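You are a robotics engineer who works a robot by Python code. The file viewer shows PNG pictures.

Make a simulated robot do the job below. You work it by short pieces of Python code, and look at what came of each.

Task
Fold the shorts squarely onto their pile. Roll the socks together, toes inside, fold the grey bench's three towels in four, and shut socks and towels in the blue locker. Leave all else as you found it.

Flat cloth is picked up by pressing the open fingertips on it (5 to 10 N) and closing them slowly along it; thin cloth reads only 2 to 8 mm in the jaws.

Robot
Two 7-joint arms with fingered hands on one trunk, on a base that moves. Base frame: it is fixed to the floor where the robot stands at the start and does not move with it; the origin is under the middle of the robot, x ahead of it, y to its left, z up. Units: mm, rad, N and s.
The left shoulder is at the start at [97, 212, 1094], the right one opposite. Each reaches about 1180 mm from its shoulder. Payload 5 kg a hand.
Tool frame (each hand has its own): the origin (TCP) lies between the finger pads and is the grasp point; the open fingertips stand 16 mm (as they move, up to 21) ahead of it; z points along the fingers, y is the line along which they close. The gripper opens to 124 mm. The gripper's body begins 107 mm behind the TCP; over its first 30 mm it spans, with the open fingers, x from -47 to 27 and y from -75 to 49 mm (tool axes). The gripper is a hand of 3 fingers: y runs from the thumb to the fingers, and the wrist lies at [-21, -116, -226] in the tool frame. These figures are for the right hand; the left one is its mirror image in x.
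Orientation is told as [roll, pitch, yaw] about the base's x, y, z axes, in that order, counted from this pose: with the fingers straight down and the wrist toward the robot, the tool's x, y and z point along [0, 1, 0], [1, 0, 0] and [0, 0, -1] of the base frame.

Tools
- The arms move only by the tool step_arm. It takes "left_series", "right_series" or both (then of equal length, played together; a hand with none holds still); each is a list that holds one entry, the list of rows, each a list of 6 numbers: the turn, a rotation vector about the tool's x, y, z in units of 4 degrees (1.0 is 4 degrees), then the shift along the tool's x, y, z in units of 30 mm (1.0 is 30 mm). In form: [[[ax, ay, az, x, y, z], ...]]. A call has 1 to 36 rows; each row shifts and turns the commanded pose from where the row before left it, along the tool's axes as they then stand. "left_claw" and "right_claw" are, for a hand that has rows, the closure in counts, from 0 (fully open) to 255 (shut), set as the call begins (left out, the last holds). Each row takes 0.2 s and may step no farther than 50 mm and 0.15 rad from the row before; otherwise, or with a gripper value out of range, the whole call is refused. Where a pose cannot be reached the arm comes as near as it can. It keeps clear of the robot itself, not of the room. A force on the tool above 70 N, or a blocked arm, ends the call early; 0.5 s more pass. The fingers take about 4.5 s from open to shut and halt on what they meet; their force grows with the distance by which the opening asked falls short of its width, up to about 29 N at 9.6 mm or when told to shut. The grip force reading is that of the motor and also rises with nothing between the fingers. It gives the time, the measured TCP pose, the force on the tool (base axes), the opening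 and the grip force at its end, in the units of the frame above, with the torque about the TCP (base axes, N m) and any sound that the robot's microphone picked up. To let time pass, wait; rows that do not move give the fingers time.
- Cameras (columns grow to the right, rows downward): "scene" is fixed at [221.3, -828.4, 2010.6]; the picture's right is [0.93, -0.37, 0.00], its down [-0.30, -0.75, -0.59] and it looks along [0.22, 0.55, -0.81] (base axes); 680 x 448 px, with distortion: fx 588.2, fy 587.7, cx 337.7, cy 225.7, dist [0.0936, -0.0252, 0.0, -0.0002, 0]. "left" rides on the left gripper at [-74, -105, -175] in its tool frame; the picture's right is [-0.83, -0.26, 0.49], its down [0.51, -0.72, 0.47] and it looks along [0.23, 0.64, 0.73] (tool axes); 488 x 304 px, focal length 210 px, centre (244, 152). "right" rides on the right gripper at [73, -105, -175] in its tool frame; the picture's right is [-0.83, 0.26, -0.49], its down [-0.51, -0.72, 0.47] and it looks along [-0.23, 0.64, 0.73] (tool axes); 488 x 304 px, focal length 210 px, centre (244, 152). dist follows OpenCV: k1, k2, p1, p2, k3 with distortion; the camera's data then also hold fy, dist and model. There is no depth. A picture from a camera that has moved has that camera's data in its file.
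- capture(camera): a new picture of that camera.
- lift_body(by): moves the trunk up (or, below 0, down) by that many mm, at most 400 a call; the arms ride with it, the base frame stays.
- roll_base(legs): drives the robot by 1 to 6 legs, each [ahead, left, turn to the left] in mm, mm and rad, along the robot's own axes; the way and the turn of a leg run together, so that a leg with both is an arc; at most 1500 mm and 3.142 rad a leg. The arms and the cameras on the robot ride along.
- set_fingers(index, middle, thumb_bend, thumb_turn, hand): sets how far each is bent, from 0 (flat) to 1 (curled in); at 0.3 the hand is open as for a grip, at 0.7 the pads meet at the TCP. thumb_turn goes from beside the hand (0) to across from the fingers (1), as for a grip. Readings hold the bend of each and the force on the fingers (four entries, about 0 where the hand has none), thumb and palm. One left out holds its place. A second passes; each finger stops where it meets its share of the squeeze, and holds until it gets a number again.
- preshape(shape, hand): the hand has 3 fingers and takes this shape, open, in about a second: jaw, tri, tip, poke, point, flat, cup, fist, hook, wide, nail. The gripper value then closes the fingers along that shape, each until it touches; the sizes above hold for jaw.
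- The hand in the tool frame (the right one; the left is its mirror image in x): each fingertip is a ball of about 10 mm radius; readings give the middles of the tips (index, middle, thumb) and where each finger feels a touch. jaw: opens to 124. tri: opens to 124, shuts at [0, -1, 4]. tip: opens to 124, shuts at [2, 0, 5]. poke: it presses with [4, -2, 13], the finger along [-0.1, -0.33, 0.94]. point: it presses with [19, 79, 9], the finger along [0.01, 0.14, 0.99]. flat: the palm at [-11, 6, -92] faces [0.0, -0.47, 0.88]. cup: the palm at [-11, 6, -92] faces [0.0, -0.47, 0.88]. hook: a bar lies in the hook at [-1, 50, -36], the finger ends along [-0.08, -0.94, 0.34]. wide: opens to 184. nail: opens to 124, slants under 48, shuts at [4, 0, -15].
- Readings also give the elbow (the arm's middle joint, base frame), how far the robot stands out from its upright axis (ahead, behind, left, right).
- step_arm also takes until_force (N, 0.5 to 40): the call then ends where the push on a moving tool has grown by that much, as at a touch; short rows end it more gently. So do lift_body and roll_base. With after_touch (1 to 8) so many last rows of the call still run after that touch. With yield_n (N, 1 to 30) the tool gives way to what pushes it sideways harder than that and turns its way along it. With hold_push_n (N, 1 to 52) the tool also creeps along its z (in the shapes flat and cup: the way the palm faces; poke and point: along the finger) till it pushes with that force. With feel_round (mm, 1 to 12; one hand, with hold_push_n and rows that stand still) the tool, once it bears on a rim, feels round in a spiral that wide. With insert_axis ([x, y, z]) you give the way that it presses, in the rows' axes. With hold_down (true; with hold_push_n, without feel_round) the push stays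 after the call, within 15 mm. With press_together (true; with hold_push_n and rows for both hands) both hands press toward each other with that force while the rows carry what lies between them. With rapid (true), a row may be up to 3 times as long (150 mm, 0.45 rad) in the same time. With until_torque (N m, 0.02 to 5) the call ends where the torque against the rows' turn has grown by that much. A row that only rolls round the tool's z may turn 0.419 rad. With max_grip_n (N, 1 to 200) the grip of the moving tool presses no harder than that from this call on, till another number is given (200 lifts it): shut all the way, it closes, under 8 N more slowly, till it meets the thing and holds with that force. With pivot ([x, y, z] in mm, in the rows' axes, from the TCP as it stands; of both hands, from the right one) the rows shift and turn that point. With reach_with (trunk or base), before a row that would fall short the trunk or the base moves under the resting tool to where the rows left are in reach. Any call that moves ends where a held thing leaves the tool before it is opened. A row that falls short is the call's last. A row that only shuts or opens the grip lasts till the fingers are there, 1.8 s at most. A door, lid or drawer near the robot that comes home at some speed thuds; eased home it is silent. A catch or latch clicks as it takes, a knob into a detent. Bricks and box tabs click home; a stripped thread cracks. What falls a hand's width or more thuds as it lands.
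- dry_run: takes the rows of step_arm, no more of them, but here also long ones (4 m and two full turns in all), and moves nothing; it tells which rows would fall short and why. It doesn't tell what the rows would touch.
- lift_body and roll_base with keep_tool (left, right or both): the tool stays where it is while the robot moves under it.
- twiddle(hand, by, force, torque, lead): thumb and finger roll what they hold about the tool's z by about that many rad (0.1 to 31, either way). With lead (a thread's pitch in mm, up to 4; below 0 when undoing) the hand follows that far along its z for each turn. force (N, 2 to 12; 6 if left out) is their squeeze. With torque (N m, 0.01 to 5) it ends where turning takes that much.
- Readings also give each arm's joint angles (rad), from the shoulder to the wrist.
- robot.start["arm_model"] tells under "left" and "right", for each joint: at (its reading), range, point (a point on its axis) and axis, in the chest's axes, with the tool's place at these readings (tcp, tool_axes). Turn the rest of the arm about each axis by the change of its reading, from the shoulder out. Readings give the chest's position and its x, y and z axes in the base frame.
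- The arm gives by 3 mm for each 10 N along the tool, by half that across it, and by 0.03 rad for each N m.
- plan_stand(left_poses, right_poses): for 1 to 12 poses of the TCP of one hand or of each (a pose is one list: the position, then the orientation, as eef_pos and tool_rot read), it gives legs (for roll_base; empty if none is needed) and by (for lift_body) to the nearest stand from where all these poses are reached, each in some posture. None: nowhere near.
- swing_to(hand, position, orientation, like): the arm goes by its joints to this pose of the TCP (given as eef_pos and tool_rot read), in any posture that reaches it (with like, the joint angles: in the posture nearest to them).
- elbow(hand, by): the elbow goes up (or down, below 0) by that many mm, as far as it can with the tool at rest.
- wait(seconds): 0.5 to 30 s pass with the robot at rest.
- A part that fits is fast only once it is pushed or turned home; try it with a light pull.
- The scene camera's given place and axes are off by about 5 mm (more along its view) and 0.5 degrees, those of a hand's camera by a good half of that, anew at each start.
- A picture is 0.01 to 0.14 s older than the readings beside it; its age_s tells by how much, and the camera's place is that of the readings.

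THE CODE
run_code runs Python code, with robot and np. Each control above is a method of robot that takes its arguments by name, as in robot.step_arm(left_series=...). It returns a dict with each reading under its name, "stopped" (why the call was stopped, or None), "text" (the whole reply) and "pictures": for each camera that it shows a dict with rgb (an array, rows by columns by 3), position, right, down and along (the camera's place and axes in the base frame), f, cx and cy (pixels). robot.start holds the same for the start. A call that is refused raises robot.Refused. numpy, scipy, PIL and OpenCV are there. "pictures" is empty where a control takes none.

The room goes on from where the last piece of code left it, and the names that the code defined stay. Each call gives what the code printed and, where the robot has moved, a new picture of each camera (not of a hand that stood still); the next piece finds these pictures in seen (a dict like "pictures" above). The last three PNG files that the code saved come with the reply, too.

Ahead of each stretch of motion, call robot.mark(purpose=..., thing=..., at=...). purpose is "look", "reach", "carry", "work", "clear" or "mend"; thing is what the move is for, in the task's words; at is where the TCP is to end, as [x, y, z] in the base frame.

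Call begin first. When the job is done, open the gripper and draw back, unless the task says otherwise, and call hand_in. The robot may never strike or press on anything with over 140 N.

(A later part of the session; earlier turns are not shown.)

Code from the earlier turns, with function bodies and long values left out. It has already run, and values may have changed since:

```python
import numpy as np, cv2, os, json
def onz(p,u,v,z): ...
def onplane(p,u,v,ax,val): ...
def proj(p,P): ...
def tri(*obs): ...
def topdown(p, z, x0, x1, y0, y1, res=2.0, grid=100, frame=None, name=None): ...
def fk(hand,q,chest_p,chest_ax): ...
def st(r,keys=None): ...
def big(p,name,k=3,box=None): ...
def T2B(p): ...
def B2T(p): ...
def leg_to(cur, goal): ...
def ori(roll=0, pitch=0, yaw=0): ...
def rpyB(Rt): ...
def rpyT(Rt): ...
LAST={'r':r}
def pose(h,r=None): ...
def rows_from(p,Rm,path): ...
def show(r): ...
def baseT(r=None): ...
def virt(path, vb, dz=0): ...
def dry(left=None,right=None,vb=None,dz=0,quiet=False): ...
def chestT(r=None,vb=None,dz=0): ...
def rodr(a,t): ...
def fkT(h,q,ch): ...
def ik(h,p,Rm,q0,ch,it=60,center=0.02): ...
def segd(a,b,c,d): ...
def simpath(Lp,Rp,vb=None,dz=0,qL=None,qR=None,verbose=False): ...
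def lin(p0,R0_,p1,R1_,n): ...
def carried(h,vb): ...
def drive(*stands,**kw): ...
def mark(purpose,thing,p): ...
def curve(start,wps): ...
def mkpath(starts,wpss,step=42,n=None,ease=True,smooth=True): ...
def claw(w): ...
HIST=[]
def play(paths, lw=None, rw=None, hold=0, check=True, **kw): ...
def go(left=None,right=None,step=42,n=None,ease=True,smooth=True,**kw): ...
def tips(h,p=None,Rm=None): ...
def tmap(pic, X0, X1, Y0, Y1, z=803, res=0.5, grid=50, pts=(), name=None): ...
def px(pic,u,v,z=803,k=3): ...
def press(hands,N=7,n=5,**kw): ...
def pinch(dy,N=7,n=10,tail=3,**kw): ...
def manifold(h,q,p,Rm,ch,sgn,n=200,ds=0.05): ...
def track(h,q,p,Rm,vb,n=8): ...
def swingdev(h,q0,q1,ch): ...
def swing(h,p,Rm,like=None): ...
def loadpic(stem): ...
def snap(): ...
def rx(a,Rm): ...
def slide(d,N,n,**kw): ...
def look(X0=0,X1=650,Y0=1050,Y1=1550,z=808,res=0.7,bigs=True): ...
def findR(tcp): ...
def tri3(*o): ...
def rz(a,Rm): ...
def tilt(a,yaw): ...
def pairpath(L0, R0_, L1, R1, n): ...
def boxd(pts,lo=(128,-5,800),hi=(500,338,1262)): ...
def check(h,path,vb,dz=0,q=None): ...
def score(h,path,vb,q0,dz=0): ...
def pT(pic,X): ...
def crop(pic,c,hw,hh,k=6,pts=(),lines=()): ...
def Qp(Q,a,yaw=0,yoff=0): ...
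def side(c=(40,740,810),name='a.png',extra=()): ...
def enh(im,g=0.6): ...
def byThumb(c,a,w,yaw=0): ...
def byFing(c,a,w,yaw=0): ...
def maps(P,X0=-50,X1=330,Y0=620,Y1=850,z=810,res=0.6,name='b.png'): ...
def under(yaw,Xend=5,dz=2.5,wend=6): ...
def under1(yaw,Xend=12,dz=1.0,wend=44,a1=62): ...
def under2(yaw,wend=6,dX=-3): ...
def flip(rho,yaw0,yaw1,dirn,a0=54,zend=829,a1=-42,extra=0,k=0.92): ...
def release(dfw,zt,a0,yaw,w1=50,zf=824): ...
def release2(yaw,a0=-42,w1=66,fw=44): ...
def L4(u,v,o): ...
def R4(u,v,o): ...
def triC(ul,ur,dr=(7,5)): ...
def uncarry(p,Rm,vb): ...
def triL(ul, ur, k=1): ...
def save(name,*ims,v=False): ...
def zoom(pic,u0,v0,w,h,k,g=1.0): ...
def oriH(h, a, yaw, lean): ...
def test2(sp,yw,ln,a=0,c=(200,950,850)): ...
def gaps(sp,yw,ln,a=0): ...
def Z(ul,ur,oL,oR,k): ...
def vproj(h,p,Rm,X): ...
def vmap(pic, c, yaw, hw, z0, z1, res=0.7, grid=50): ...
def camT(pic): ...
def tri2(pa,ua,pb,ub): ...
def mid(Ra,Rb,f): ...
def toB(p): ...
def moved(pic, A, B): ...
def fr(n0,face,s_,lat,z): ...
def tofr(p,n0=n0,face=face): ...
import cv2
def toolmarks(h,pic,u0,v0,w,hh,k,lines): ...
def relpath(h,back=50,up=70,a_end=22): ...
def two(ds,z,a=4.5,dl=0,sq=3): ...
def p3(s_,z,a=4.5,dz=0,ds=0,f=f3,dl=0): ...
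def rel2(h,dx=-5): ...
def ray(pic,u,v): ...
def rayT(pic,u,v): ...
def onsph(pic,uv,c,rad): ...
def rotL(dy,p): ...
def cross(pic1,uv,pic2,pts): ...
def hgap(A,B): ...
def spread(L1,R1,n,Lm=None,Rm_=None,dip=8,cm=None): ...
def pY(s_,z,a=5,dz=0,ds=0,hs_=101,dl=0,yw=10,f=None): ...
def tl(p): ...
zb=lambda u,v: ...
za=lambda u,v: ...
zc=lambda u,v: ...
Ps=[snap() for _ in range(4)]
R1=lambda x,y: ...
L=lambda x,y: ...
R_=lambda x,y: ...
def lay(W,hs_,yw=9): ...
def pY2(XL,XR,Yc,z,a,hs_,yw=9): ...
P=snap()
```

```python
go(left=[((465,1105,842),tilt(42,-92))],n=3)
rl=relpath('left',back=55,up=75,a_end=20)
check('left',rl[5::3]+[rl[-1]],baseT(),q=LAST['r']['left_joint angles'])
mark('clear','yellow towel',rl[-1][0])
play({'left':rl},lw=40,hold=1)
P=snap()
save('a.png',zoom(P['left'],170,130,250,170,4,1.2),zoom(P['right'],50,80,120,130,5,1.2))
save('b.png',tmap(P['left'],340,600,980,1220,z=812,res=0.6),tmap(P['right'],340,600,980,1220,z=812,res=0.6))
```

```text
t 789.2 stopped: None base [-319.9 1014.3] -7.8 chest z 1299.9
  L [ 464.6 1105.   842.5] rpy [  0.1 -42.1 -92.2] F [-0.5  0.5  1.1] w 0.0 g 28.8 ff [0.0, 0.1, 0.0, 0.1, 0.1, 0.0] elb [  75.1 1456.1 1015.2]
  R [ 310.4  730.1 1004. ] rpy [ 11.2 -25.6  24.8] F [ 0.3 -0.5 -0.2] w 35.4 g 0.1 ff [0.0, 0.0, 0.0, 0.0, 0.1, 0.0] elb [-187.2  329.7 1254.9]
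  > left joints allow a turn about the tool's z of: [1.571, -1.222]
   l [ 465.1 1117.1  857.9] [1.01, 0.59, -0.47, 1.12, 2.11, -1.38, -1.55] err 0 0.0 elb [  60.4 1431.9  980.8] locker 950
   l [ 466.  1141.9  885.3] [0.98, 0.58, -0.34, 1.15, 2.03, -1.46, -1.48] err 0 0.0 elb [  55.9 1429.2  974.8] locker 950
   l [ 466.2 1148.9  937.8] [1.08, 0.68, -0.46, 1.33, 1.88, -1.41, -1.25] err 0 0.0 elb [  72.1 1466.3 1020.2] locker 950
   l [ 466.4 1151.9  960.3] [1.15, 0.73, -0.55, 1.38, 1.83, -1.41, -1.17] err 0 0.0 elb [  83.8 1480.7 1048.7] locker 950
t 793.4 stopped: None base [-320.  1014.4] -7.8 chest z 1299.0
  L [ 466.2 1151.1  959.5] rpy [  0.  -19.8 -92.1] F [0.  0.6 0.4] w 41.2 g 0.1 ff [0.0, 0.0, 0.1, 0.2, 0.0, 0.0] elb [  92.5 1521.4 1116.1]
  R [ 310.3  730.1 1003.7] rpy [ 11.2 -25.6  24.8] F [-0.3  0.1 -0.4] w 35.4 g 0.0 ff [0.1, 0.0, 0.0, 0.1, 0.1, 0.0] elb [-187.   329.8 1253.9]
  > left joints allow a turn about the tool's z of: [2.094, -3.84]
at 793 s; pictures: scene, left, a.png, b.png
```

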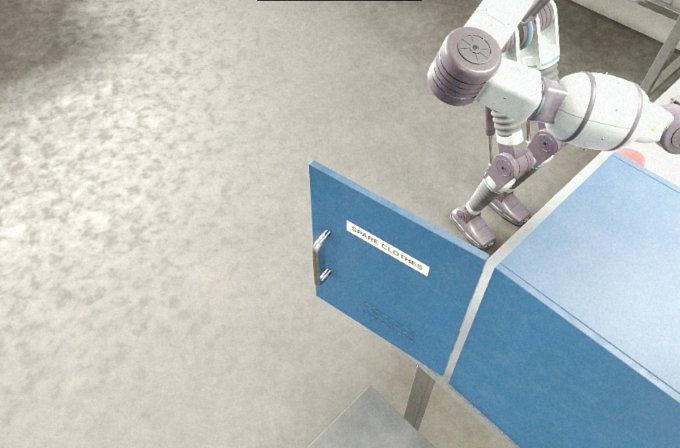

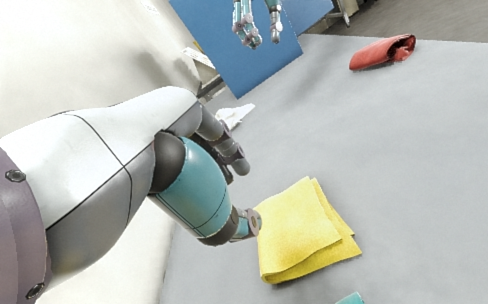

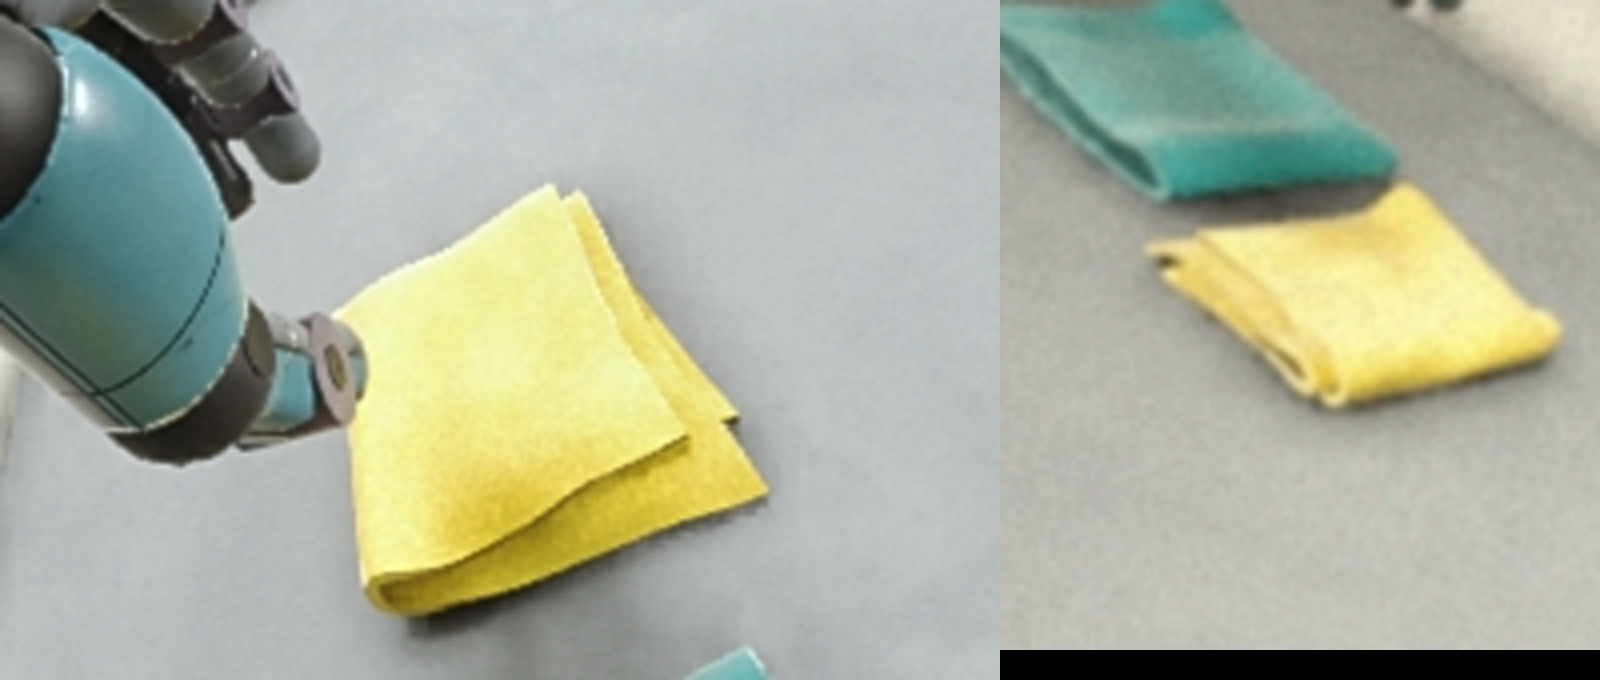

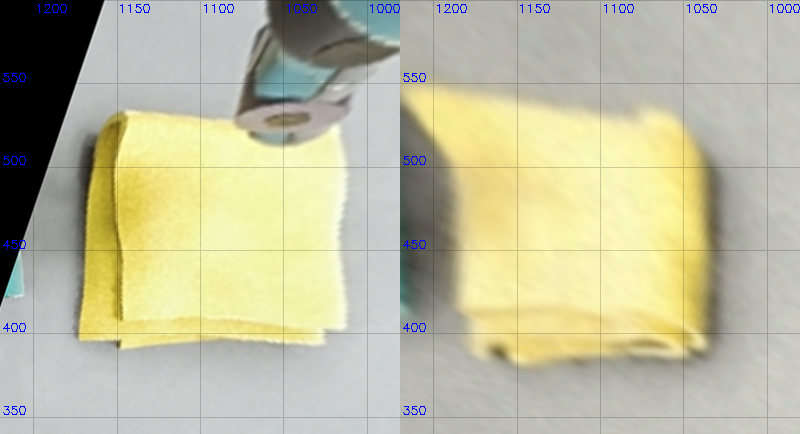

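```python
save('a.png',zoom(P['right'],280,210,130,94,6,2.5),zoom(Ps[-1]['right'],290,225,110,79,6,2.5))
save('b.png',zoom(Ps[-1]['left'],390,80,98,85,8,2.5))
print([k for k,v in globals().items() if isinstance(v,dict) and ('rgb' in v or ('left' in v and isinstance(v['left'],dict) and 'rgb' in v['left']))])
print(len(HIST))
# which stored pictures see the white towel best
best=[]
for i,r in enumerate(HIST):
    for h,pic in r.get('pictures',{}).items():
        if h=='scene': continue
        pts=np.array([[437,392,810],[660,392,810],[437,630,810],[660,630,810.]])
        W=np.array([toB(q) for q in pts]); dep=(W-pic['position'])@np.array(pic['along'])
        if dep.min()<50: continue
        uv=pT(pic,pts)
        if (uv>=0).all() and (uv[:,0]<488).all() and (uv[:,1]<304).all():
            best.append((cv2.contourArea(uv[[0,1,3,2]].astype(np.float32)),i,h,uv.mean(0).round()))
best.sort(key=lambda t:-t[0]);print(best[:25])
```

```text
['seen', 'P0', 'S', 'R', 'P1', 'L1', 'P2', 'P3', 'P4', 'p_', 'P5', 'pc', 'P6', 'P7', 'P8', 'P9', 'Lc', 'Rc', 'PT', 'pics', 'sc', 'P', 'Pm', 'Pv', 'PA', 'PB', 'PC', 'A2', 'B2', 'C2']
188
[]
at 793 s; pictures: a.png, b.png
```

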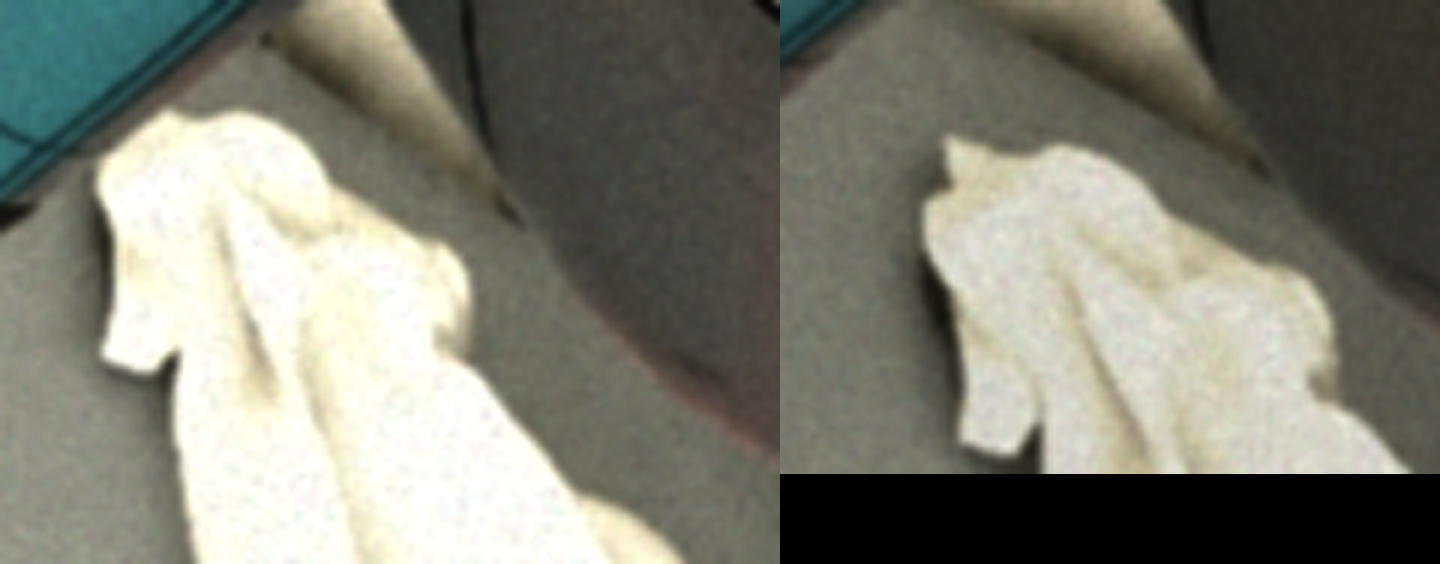

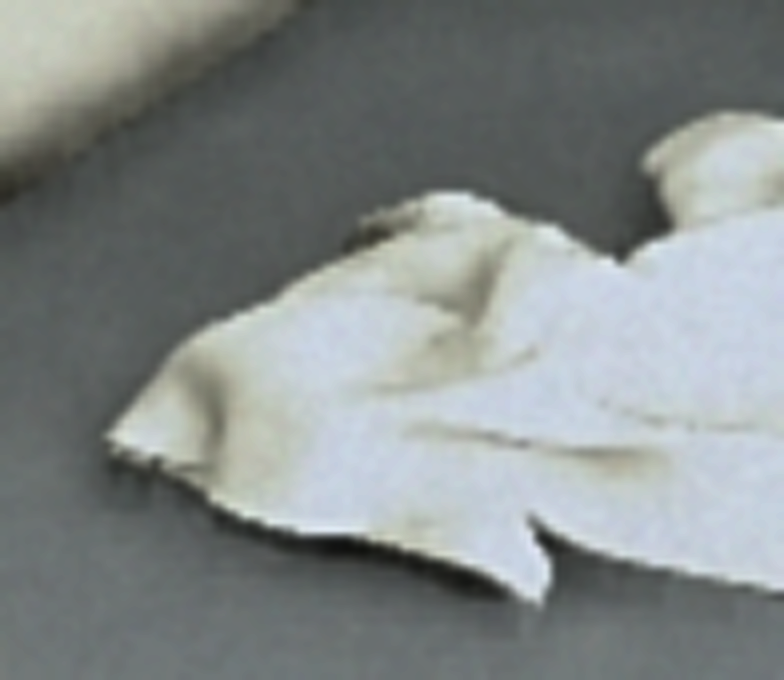

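```python
save('a.png',enh(tmap(Ps[-1]['left'],400,720,360,700,z=812,res=0.6),2.0),enh(tmap(P['right'],400,720,360,700,z=812,res=0.6),2.0))
qR=LAST['r']['right_joint angles']
for yw in (0,-20,-40,-60):
    print(yw);check('right',[((470,620,1000),oriH('right',15,yw/2,0)),((580,600,822),oriH('right',5,yw,0))],baseT(),q=qR)
```

```text
0
   r [ 470  620 1000] [1.67, 1.03, -1.41, 1.79, 0.74, -0.83, 0.9] err 0 0.0 elb [ -80.1  372.6 1218.1] locker 136
   r [580 600 822] [1.55, 0.69, -1.41, 1.16, 0.97, -0.68, 0.53] err 0 0.0 elb [  27.9  472.  1141.7] locker 155
-20
   r [ 470  620 1000] [1.64, 0.99, -1.37, 1.82, 0.61, -1.0, 1.1] err 0 0.0 elb [ -68.3  380.9 1206.5] locker 146
   r [580 600 822] [1.51, 0.65, -1.35, 1.21, 0.64, -0.91, 1.02] err 0 0.0 elb [  34.6  487.  1125.3] locker 171
-40
   r [ 470  620 1000] [1.62, 0.95, -1.35, 1.83, 0.52, -1.18, 1.25] err 0 0.0 elb [ -51.7  392.5 1196.3] locker 152
   r [580 600 822] [1.5, 0.57, -1.32, 1.17, 0.5, -1.17, 1.34] err 0 0.0 elb [  54.8  516.3 1114.4] locker 193
-60
   r [ 470  620 1000] [1.62, 0.89, -1.34, 1.82, 0.47, -1.36, 1.38] err 0 0.0 elb [ -31.7  406.9 1189.1] locker 155
   r [580 600 822] [1.52, 0.47, -1.3, 1.06, 0.46, -1.4, 1.59] err 0 0.0 elb [  83.2  558.  1111.2] locker 225
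at 793 s; pictures: a.png
```

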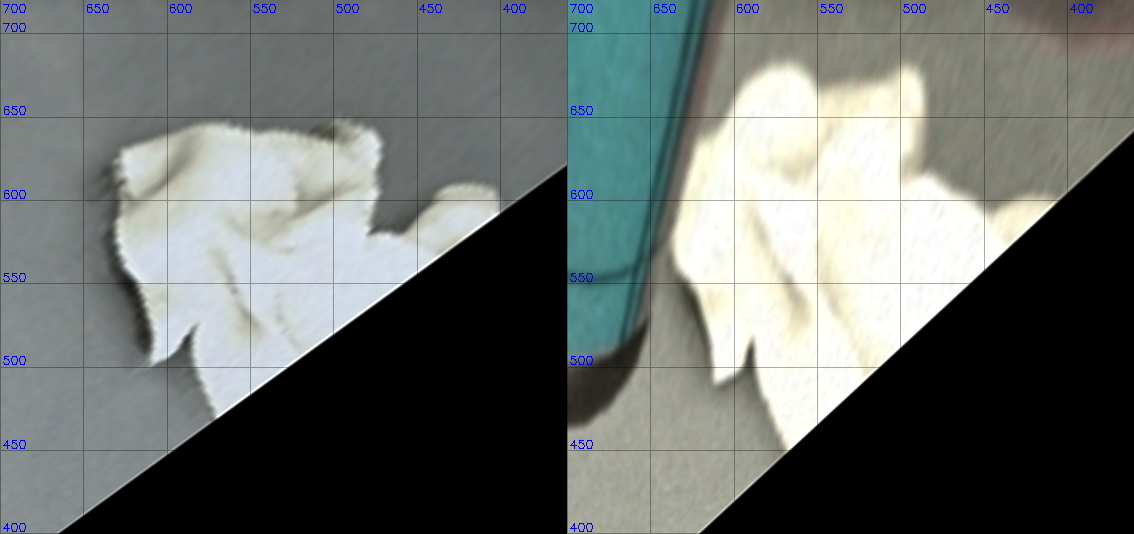

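```python
mark('reach','white towel',(560,600,822))
Rw=[((420,660,985),oriH('right',16,5,4)),((520,580,935),oriH('right',6,-15,0))]
Lw=[((455,1020,1000),oriH('left',22,-72,6)),((450,890,990),oriH('left',25,-55,12))]
pp=mkpath([pose('left'),pose('right')],[Lw,Rw],step=32)
print([hgap(a,b)[0] for a,b in zip(*pp)])
check('left',Lw,baseT(),q=LAST['r']['left_joint angles']);check('right',Rw,baseT(),q=qR)
play({'left':pp[0],'right':pp[1]},rw=40,hold=1)
P=snap()
save('a.png',zoom(P['left'],0,0,488,304,2,1.6),zoom(P['right'],0,0,488,304,2,1.6),v=True)
save('b.png',enh(tmap(P['left'],400,720,360,700,z=815,res=0.5),2.0),enh(tmap(P['right'],400,720,360,700,z=815,res=0.5),2.0))
```

```text
[351, 335, 318, 303, 291, 282, 260, 225, 192, 168, 156]
   l [ 455 1020 1000] [1.33, 0.83, -0.95, 1.65, 1.77, -0.86, -0.59] err 0 0.0 elb [ 102.2 1504.6 1106.7] locker 876
   l [450 890 990] [1.36, 0.69, -1.08, 1.75, 1.17, -0.63, 0.2] err 0 0.0 elb [ 131.9 1448.9 1085.7] locker 747
   r [420 660 985] [1.61, 1.09, -1.41, 1.92, 0.72, -0.75, 0.95] err 0 0.0 elb [-111.9  359.2 1211.7] locker 154
   r [520 580 935] [1.61, 0.87, -1.35, 1.52, 0.76, -1.0, 0.96] err 0 0.0 elb [ -22.6  414.8 1183. ] locker 132
t 796.3 stopped: None base [-319.9 1014.5] -7.8 chest z 1298.5
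  L [449.1 890.3 990.4] rpy [-12.9 -24.5 -49.6] F [-0.   1.3  0.4] w 41.2 g 0.0 ff [0.0, 0.1, 0.0, 0.0, 0.1, 0.0] elb [ 137.  1454.3 1101.1]
  R [520.  580.3 934.5] rpy [  0.1  -5.8 -14.7] F [-0.1 -0.1 -0.3] w 38.4 g 0.0 ff [0.1, 0.1, 0.0, 0.0, 0.0, 0.0] elb [ -14.9  411.1 1224.1]
  > left joints allow a turn about the tool's z of: [2.967, -2.793]
  > right joints allow a turn about the tool's z of: [2.618, -2.269]
at 796 s; pictures: scene, right, left, a.png, b.png
```

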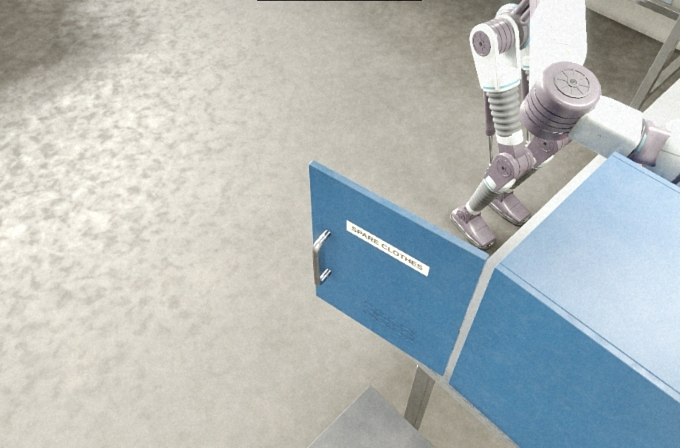

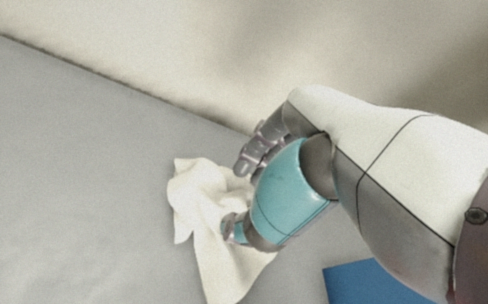

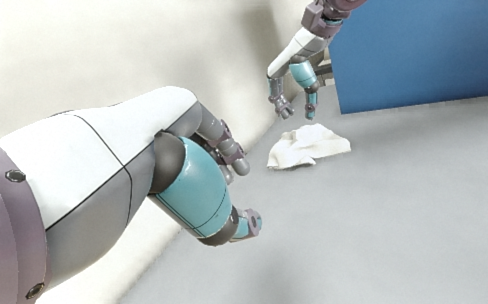

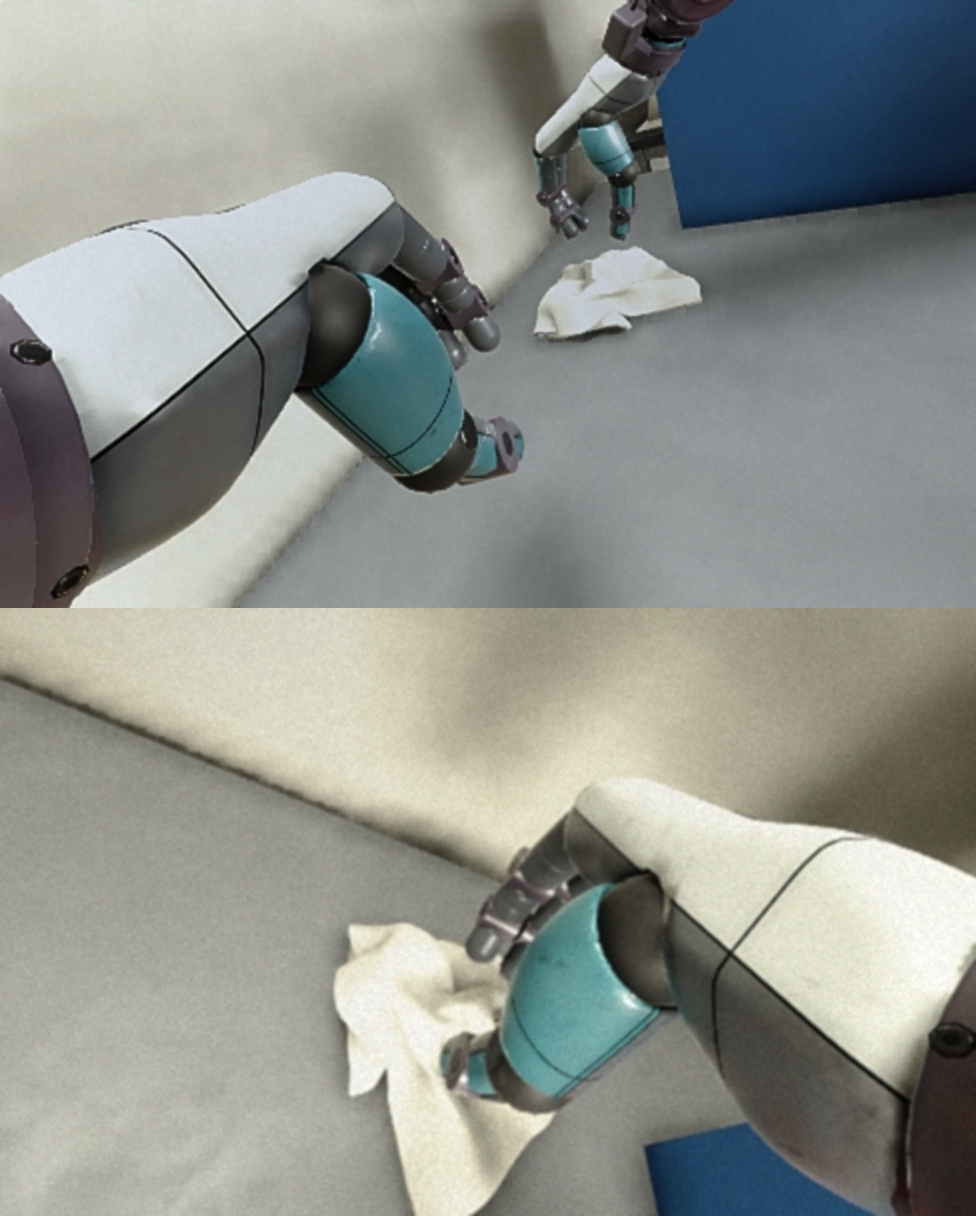

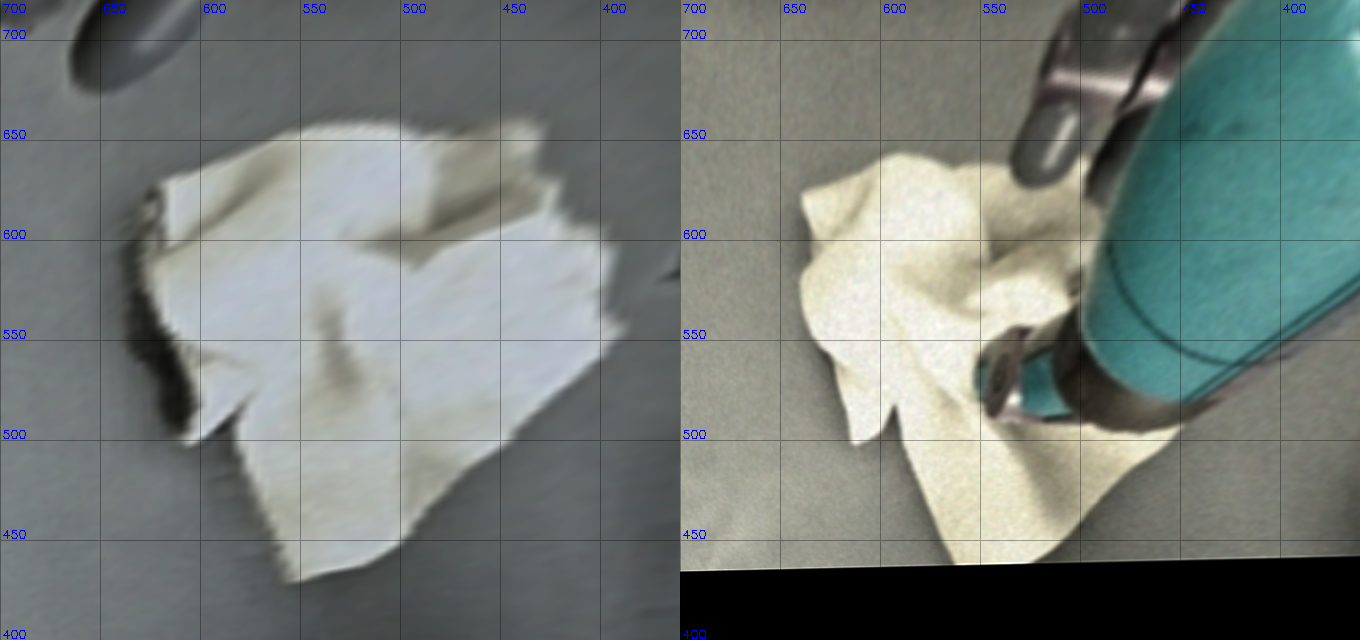

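```python
Q=[snap() for _ in range(4)]
def avg(Q,h):
    p=dict(Q[0][h]); ims=[q[h]['rgb'].astype(float) for q in Q]; m=ims[0].mean()
    p['rgb']=np.clip(np.mean([i*m/i.mean() for i in ims],0),0,255).astype(np.uint8); return p
P={h:avg(Q,h) for h in('left','right')}
def stretch(im,lo,hi): return (np.clip((im.astype(float)-lo)/(hi-lo),0,1)*255).astype(np.uint8)
save('a.png',stretch(zoom(P['left'],255,115,105,62,12),120,255))
save('b.png',stretch(zoom(P['right'],155,145,135,159,7),110,255))
```

```text
at 796 s; pictures: a.png, b.png
```

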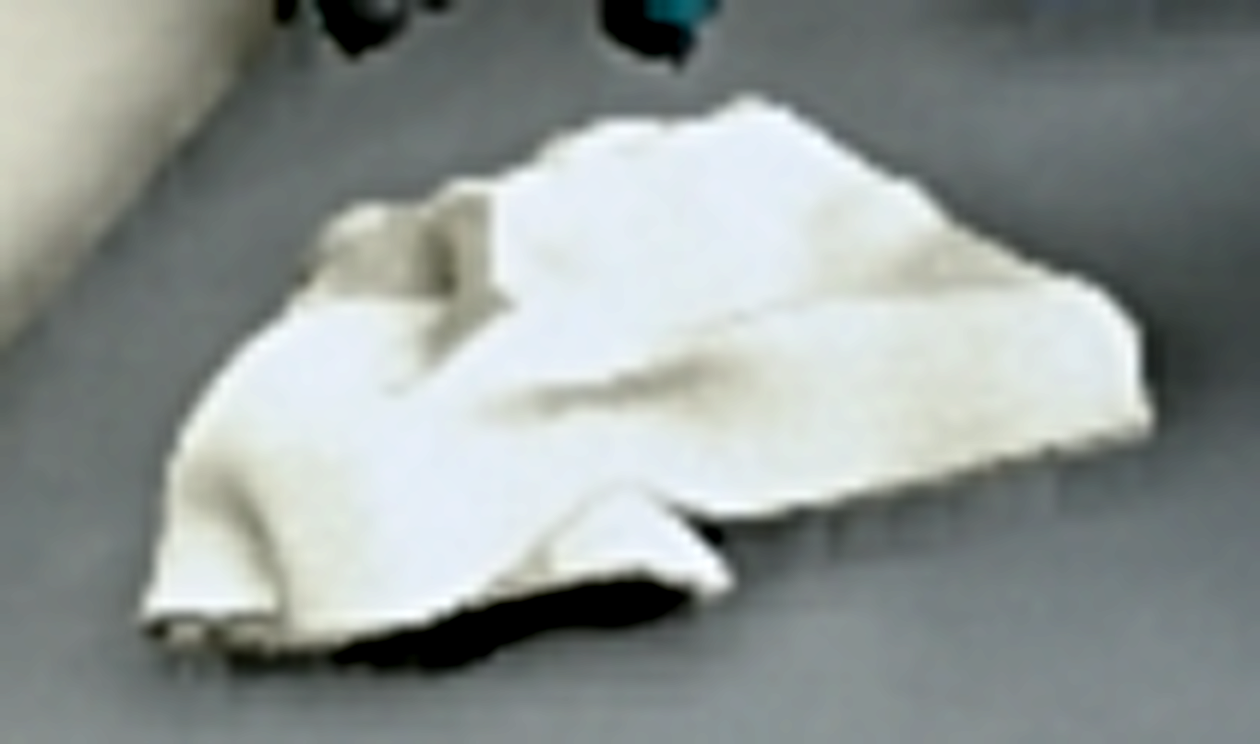

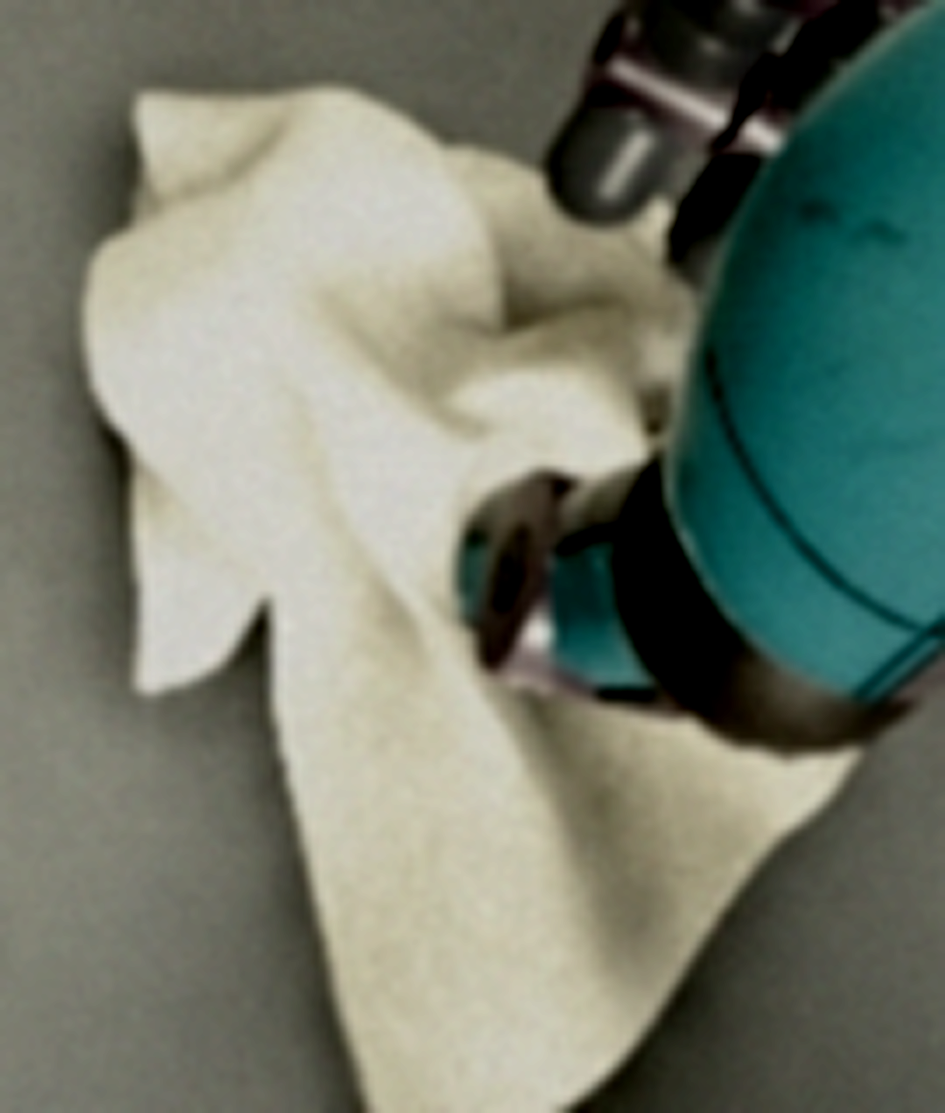

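```python
G=(np.array([473,553,826.]),tilt(0,-12))
Rw=[((485,558,875),tilt(2,-13)),G]
check('right',Rw+[((440,640,1050),oriH('right',10,0,0)),((400,780,1250),oriH('right',15,10,5))],baseT(),q=LAST['r']['right_joint angles'])
mark('reach','white towel',(473,553,818))
go(right=Rw,step=25,rw=38,until_force=5)
P=snap()
save('a.png',stretch(zoom(P['left'],280,100,105,72,7),100,255),stretch(zoom(P['right'],150,130,160,130,4),80,255))
print(tips('right'))
```

```text
r [485 558 875] [1.61, 0.92, -1.47, 1.51, 0.83, -0.9, 0.93] err 0 0.0 elb [ -42.2  401.2 1185.2] locker 123
   r [473. 553. 826.] [1.5, 0.9, -1.39, 1.47, 0.82, -0.88, 0.87] err 0 0.0 elb [ -49.3  406.8 1153.1] locker 126
   r [ 440  640 1050] [1.65, 1.03, -1.26, 1.87, 0.88, -1.03, 0.8] err 0 0.0 elb [ -80.2  372.7 1218.3] locker 145
   r [ 400  780 1250] [1.88, 0.92, -1.14, 2.01, 1.1, -1.21, 0.83] err 0 0.0 elb [ -28.6  396.1 1280.1] locker 162
t 801.7 stopped: None base [-319.9 1014.3] -7.8 chest z 1298.7
  L [449.2 890.1 990.2] rpy [-12.9 -24.5 -49.7] F [0.3 0.9 0.6] w 41.2 g 0.0 ff [0.1, 0.1, 0.0, 0.0, 0.1, 0.1] elb [ 137.  1454.3 1101.1]
  R [473.1 553.3 825.9] rpy [ -0.1   0.  -12.1] F [-0.3  0.2 -0.1] w 37.4 g 0.0 ff [0.0, 0.0, 0.1, 0.0, 0.1, 0.0] elb [ -35.6  403.3 1192.1]
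  > right joints allow a turn about the tool's z of: [2.618, -2.094]
[[502.8 555.7 821. ]
 [497.8 532.  820.9]
 [443.4 560.1 821.5]]
at 802 s; pictures: scene, right, a.png
```

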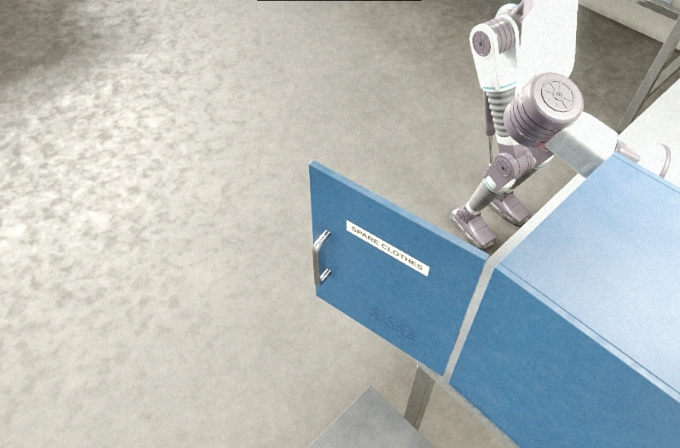

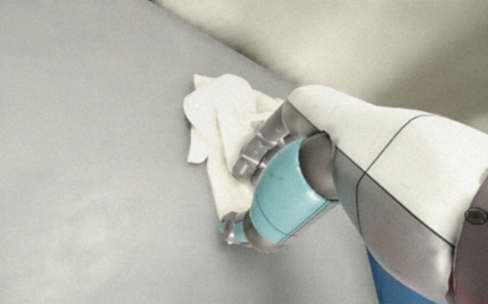

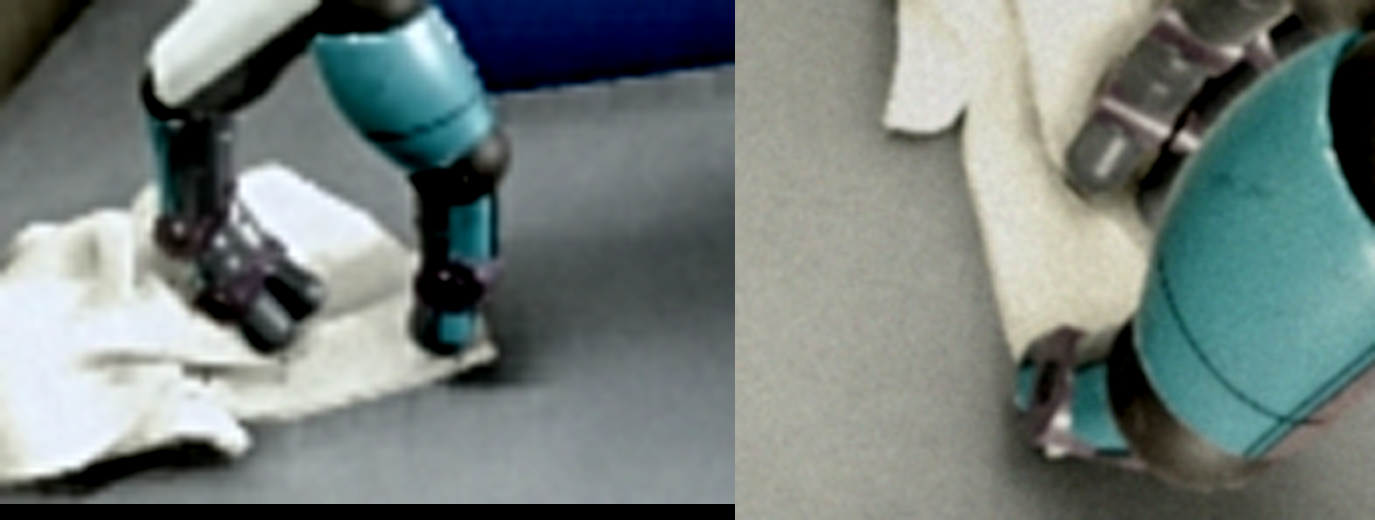

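```python
press(['right'],N=7,n=5)
pinch({'right':5},N=7,n=7,tail=3)
P=snap()
save('a.png',stretch(zoom(P['left'],280,100,105,72,7),100,255),stretch(zoom(P['right'],150,130,160,130,4),80,255))
```

```text
t 803.3 stopped: None base [-319.9 1014.3] -7.8 chest z 1298.8
  L [448.5 890.5 990.6] rpy [-12.9 -24.6 -49.7] F [0.  0.6 0.6] w 41.2 g 0.1 ff [0.1, 0.1, 0.0, 0.0, 0.0, 0.0] elb [ 137.  1454.3 1101.1]
  R [473.8 553.4 820. ] rpy [  0.   -0.4 -12.1] F [-1.  -0.3  5.1] w 38.0 g 0.0 ff [0.0, 0.1, 0.1, 0.0, 0.0, 0.0] elb [ -35.9  404.6 1188. ]
  > right joints allow a turn about the tool's z of: [2.618, -1.92]
t 807.4 stopped: None base [-319.9 1014.3] -7.8 chest z 1298.8
  L [448.5 890.4 991. ] rpy [-12.9 -24.6 -49.7] F [-0.2  0.6  0.5] w 41.2 g 0.1 ff [0.0, 0.0, 0.0, 0.0, 0.0, 0.0] elb [ 136.8 1454.2 1102.1]
  R [478.4 552.8 820.3] rpy [  0.1  -0.3 -12.2] F [-2.1 -0.6  7.8] w 0.0 g 28.7 ff [0.0, 0.1, 0.0, 0.1, 0.0, 0.1] elb [ -31.4  407.1 1187. ]
  > right joints allow a turn about the tool's z of: [2.443, -1.92]
at 807 s; pictures: scene, right, a.png
```

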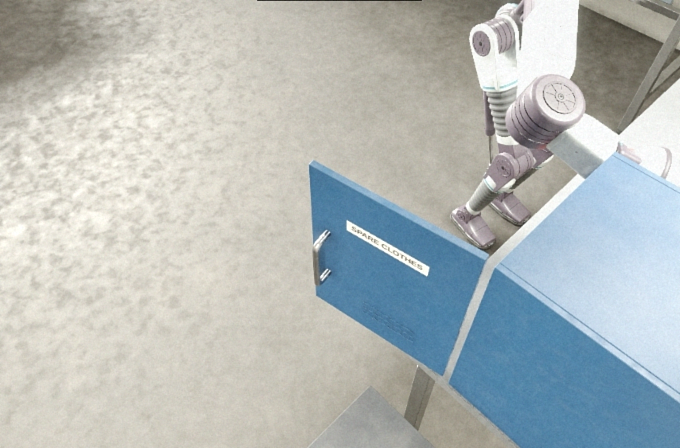

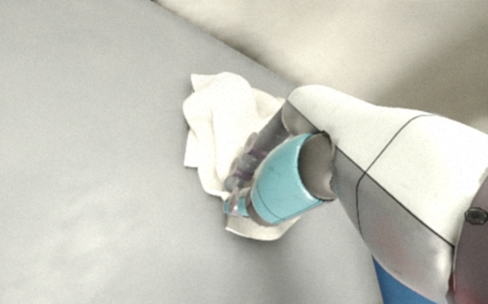

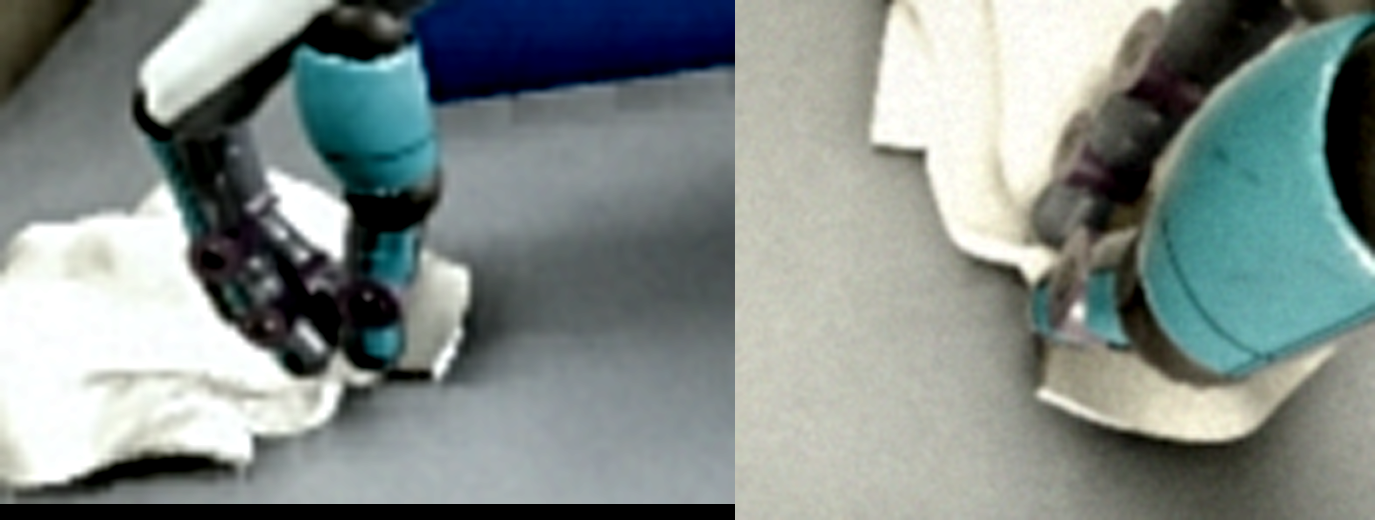

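```python
mark('carry','white towel',(400,780,1250))
go(right=[((480,556,850),tilt(0,-12)),((482,575,915),tilt(3,-10))],step=20,hold=0)
P=snap()
save('a.png',stretch(zoom(P['left'],240,60,130,122,6),60,255),stretch(zoom(P['right'],150,130,160,174,4),80,255))
```

```text
t 809.2 stopped: None base [-319.8 1014.4] -7.8 chest z 1298.2
  L [449.1 890.4 990.3] rpy [-12.9 -24.5 -49.6] F [0.2 0.5 0.2] w 41.2 g 0.0 ff [0.0, 0.0, 0.1, 0.0, 0.0, 0.0] elb [ 137.4 1455.3 1100.9]
  R [481.5 574.8 910.7] rpy [-0.3 -2.6 -9.9] F [-0.3  0.  -0.4] w 0.0 g 28.9 ff [0.1, 0.0, 0.0, 0.1, 0.0, 0.0] elb [ -40.1  394.4 1221.1]
  > right joints allow a turn about the tool's z of: [2.618, -3.142]
at 809 s; pictures: scene, right, a.png
```

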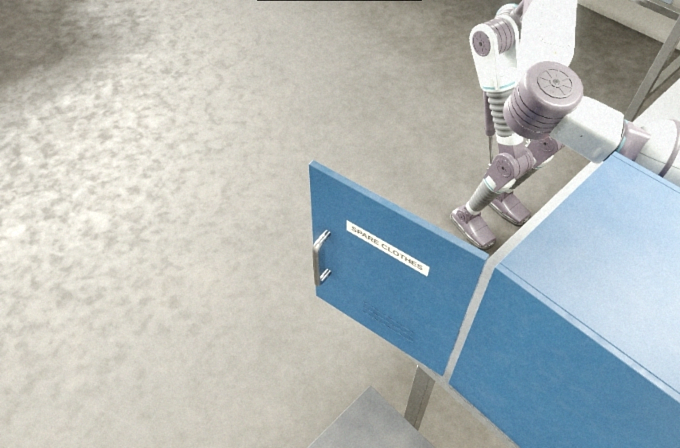

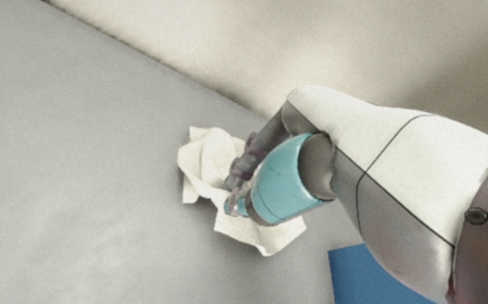

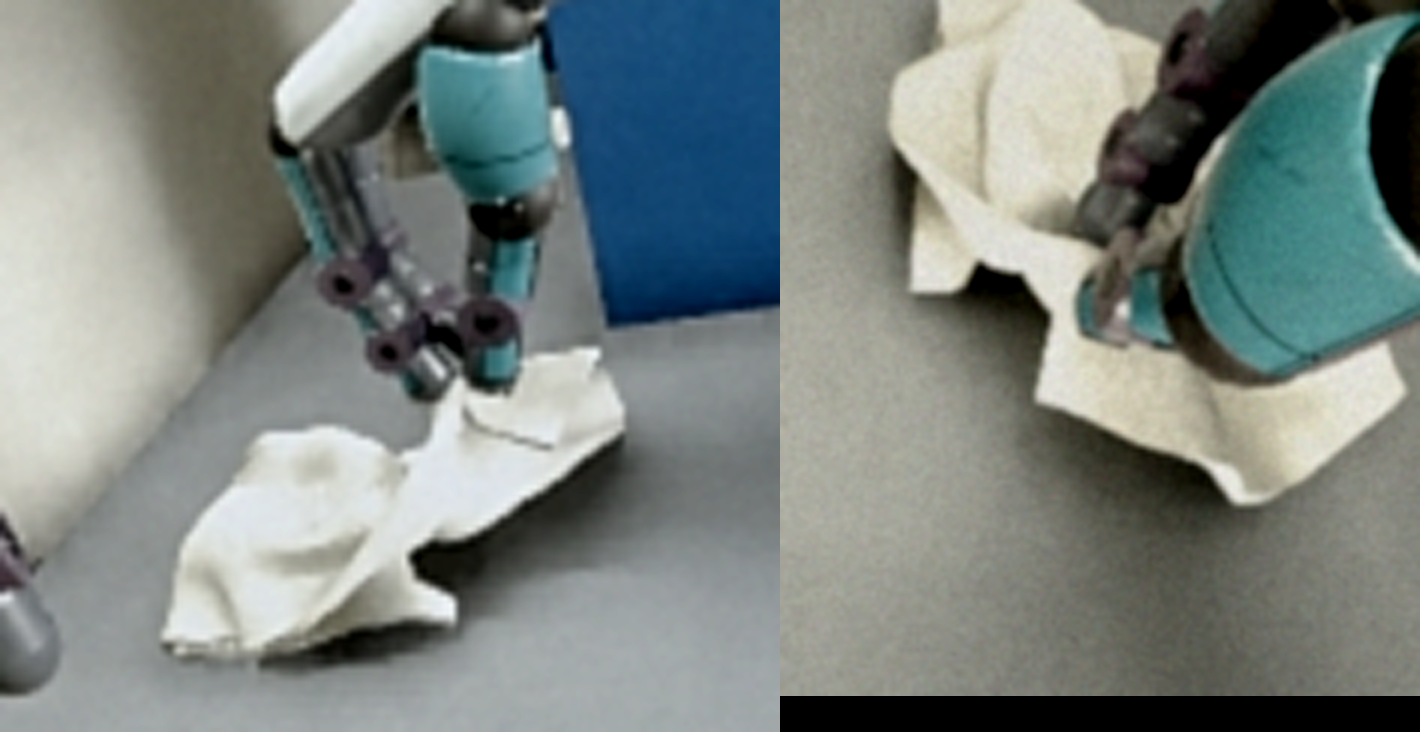

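```python
Rw=[((490,610,1040),oriH('right',8,-3,3)),((460,700,1190),oriH('right',12,5,5)),((410,790,1265),oriH('right',12,10,5))]
Lw=[((410,970,1000),oriH('left',26,-45,13)),((360,1040,1020),oriH('left',28,-36,15)),((330,1070,1030),oriH('left',30,-32,15))]
pp=mkpath([pose('left'),pose('right')],[Lw,Rw],step=24)
print(len(pp[0]),min(hgap(a,b)[0] for a,b in zip(*pp)))
check('right',Rw,baseT(),q=LAST['r']['right_joint angles']);check('left',Lw,baseT(),q=LAST['r']['left_joint angles'])
play({'left':pp[0],'right':pp[1]},lw=30,hold=3)
P=snap()
save('a.png',zoom(P['left'],0,0,488,304,2,1.5),zoom(P['right'],0,0,488,304,2,1.5),v=True)
```

```text
21 186
   r [ 490  610 1040] [1.77, 0.97, -1.41, 1.67, 0.99, -0.94, 0.78] err 0 0.0 elb [ -52.2  384.1 1241. ] locker 124
   r [ 460  700 1190] [1.88, 0.95, -1.27, 1.82, 1.11, -1.09, 0.74] err 0 0.0 elb [ -39.6  388.9 1277.1] locker 147
   r [ 410  790 1265] [1.97, 0.88, -1.21, 1.94, 1.17, -1.24, 0.81] err 0 0.0 elb [ -11.2  408.  1306.6] locker 161
   l [ 410  970 1000] [1.27, 0.89, -1.03, 1.99, 0.87, -0.63, 0.59] err 0 0.0 elb [  75.1 1528.  1096.6] locker 814
   l [ 360 1040 1020] [1.08, 1.05, -0.88, 2.21, 0.63, -0.67, 0.9] err 0 0.0 elb [   3.7 1589.6 1105.1] locker 871
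   l [ 330 1070 1030] [0.95, 1.13, -0.78, 2.32, 0.47, -0.69, 1.07] err 0 0.0 elb [ -35.5 1615.7 1113.8] locker 893
t 814.2 stopped: None base [-319.9 1014.3] -7.8 chest z 1298.6
  L [ 330.6 1069.7 1029.9] rpy [-17.6 -29.  -23.2] F [0.2 0.7 0.1] w 29.2 g 0.0 ff [0.0, 0.0, 0.1, 0.1, 0.0, 0.1] elb [ -38.  1614.6 1108.9]
  R [ 409.3  788.9 1264.6] rpy [  5.  -12.1   8.9] F [ 0.2 -0.1 -0.8] w 0.0 g 29.1 ff [0.1, 0.0, 0.0, 0.0, 0.0, 0.0] elb [ -25.2  401.3 1347. ]
  > left joints allow a turn about the tool's z of: [0.524, -1.396]
  > right joints allow a turn about the tool's z of: [2.793, -3.491]
at 815 s; pictures: scene, right, left, a.png
```

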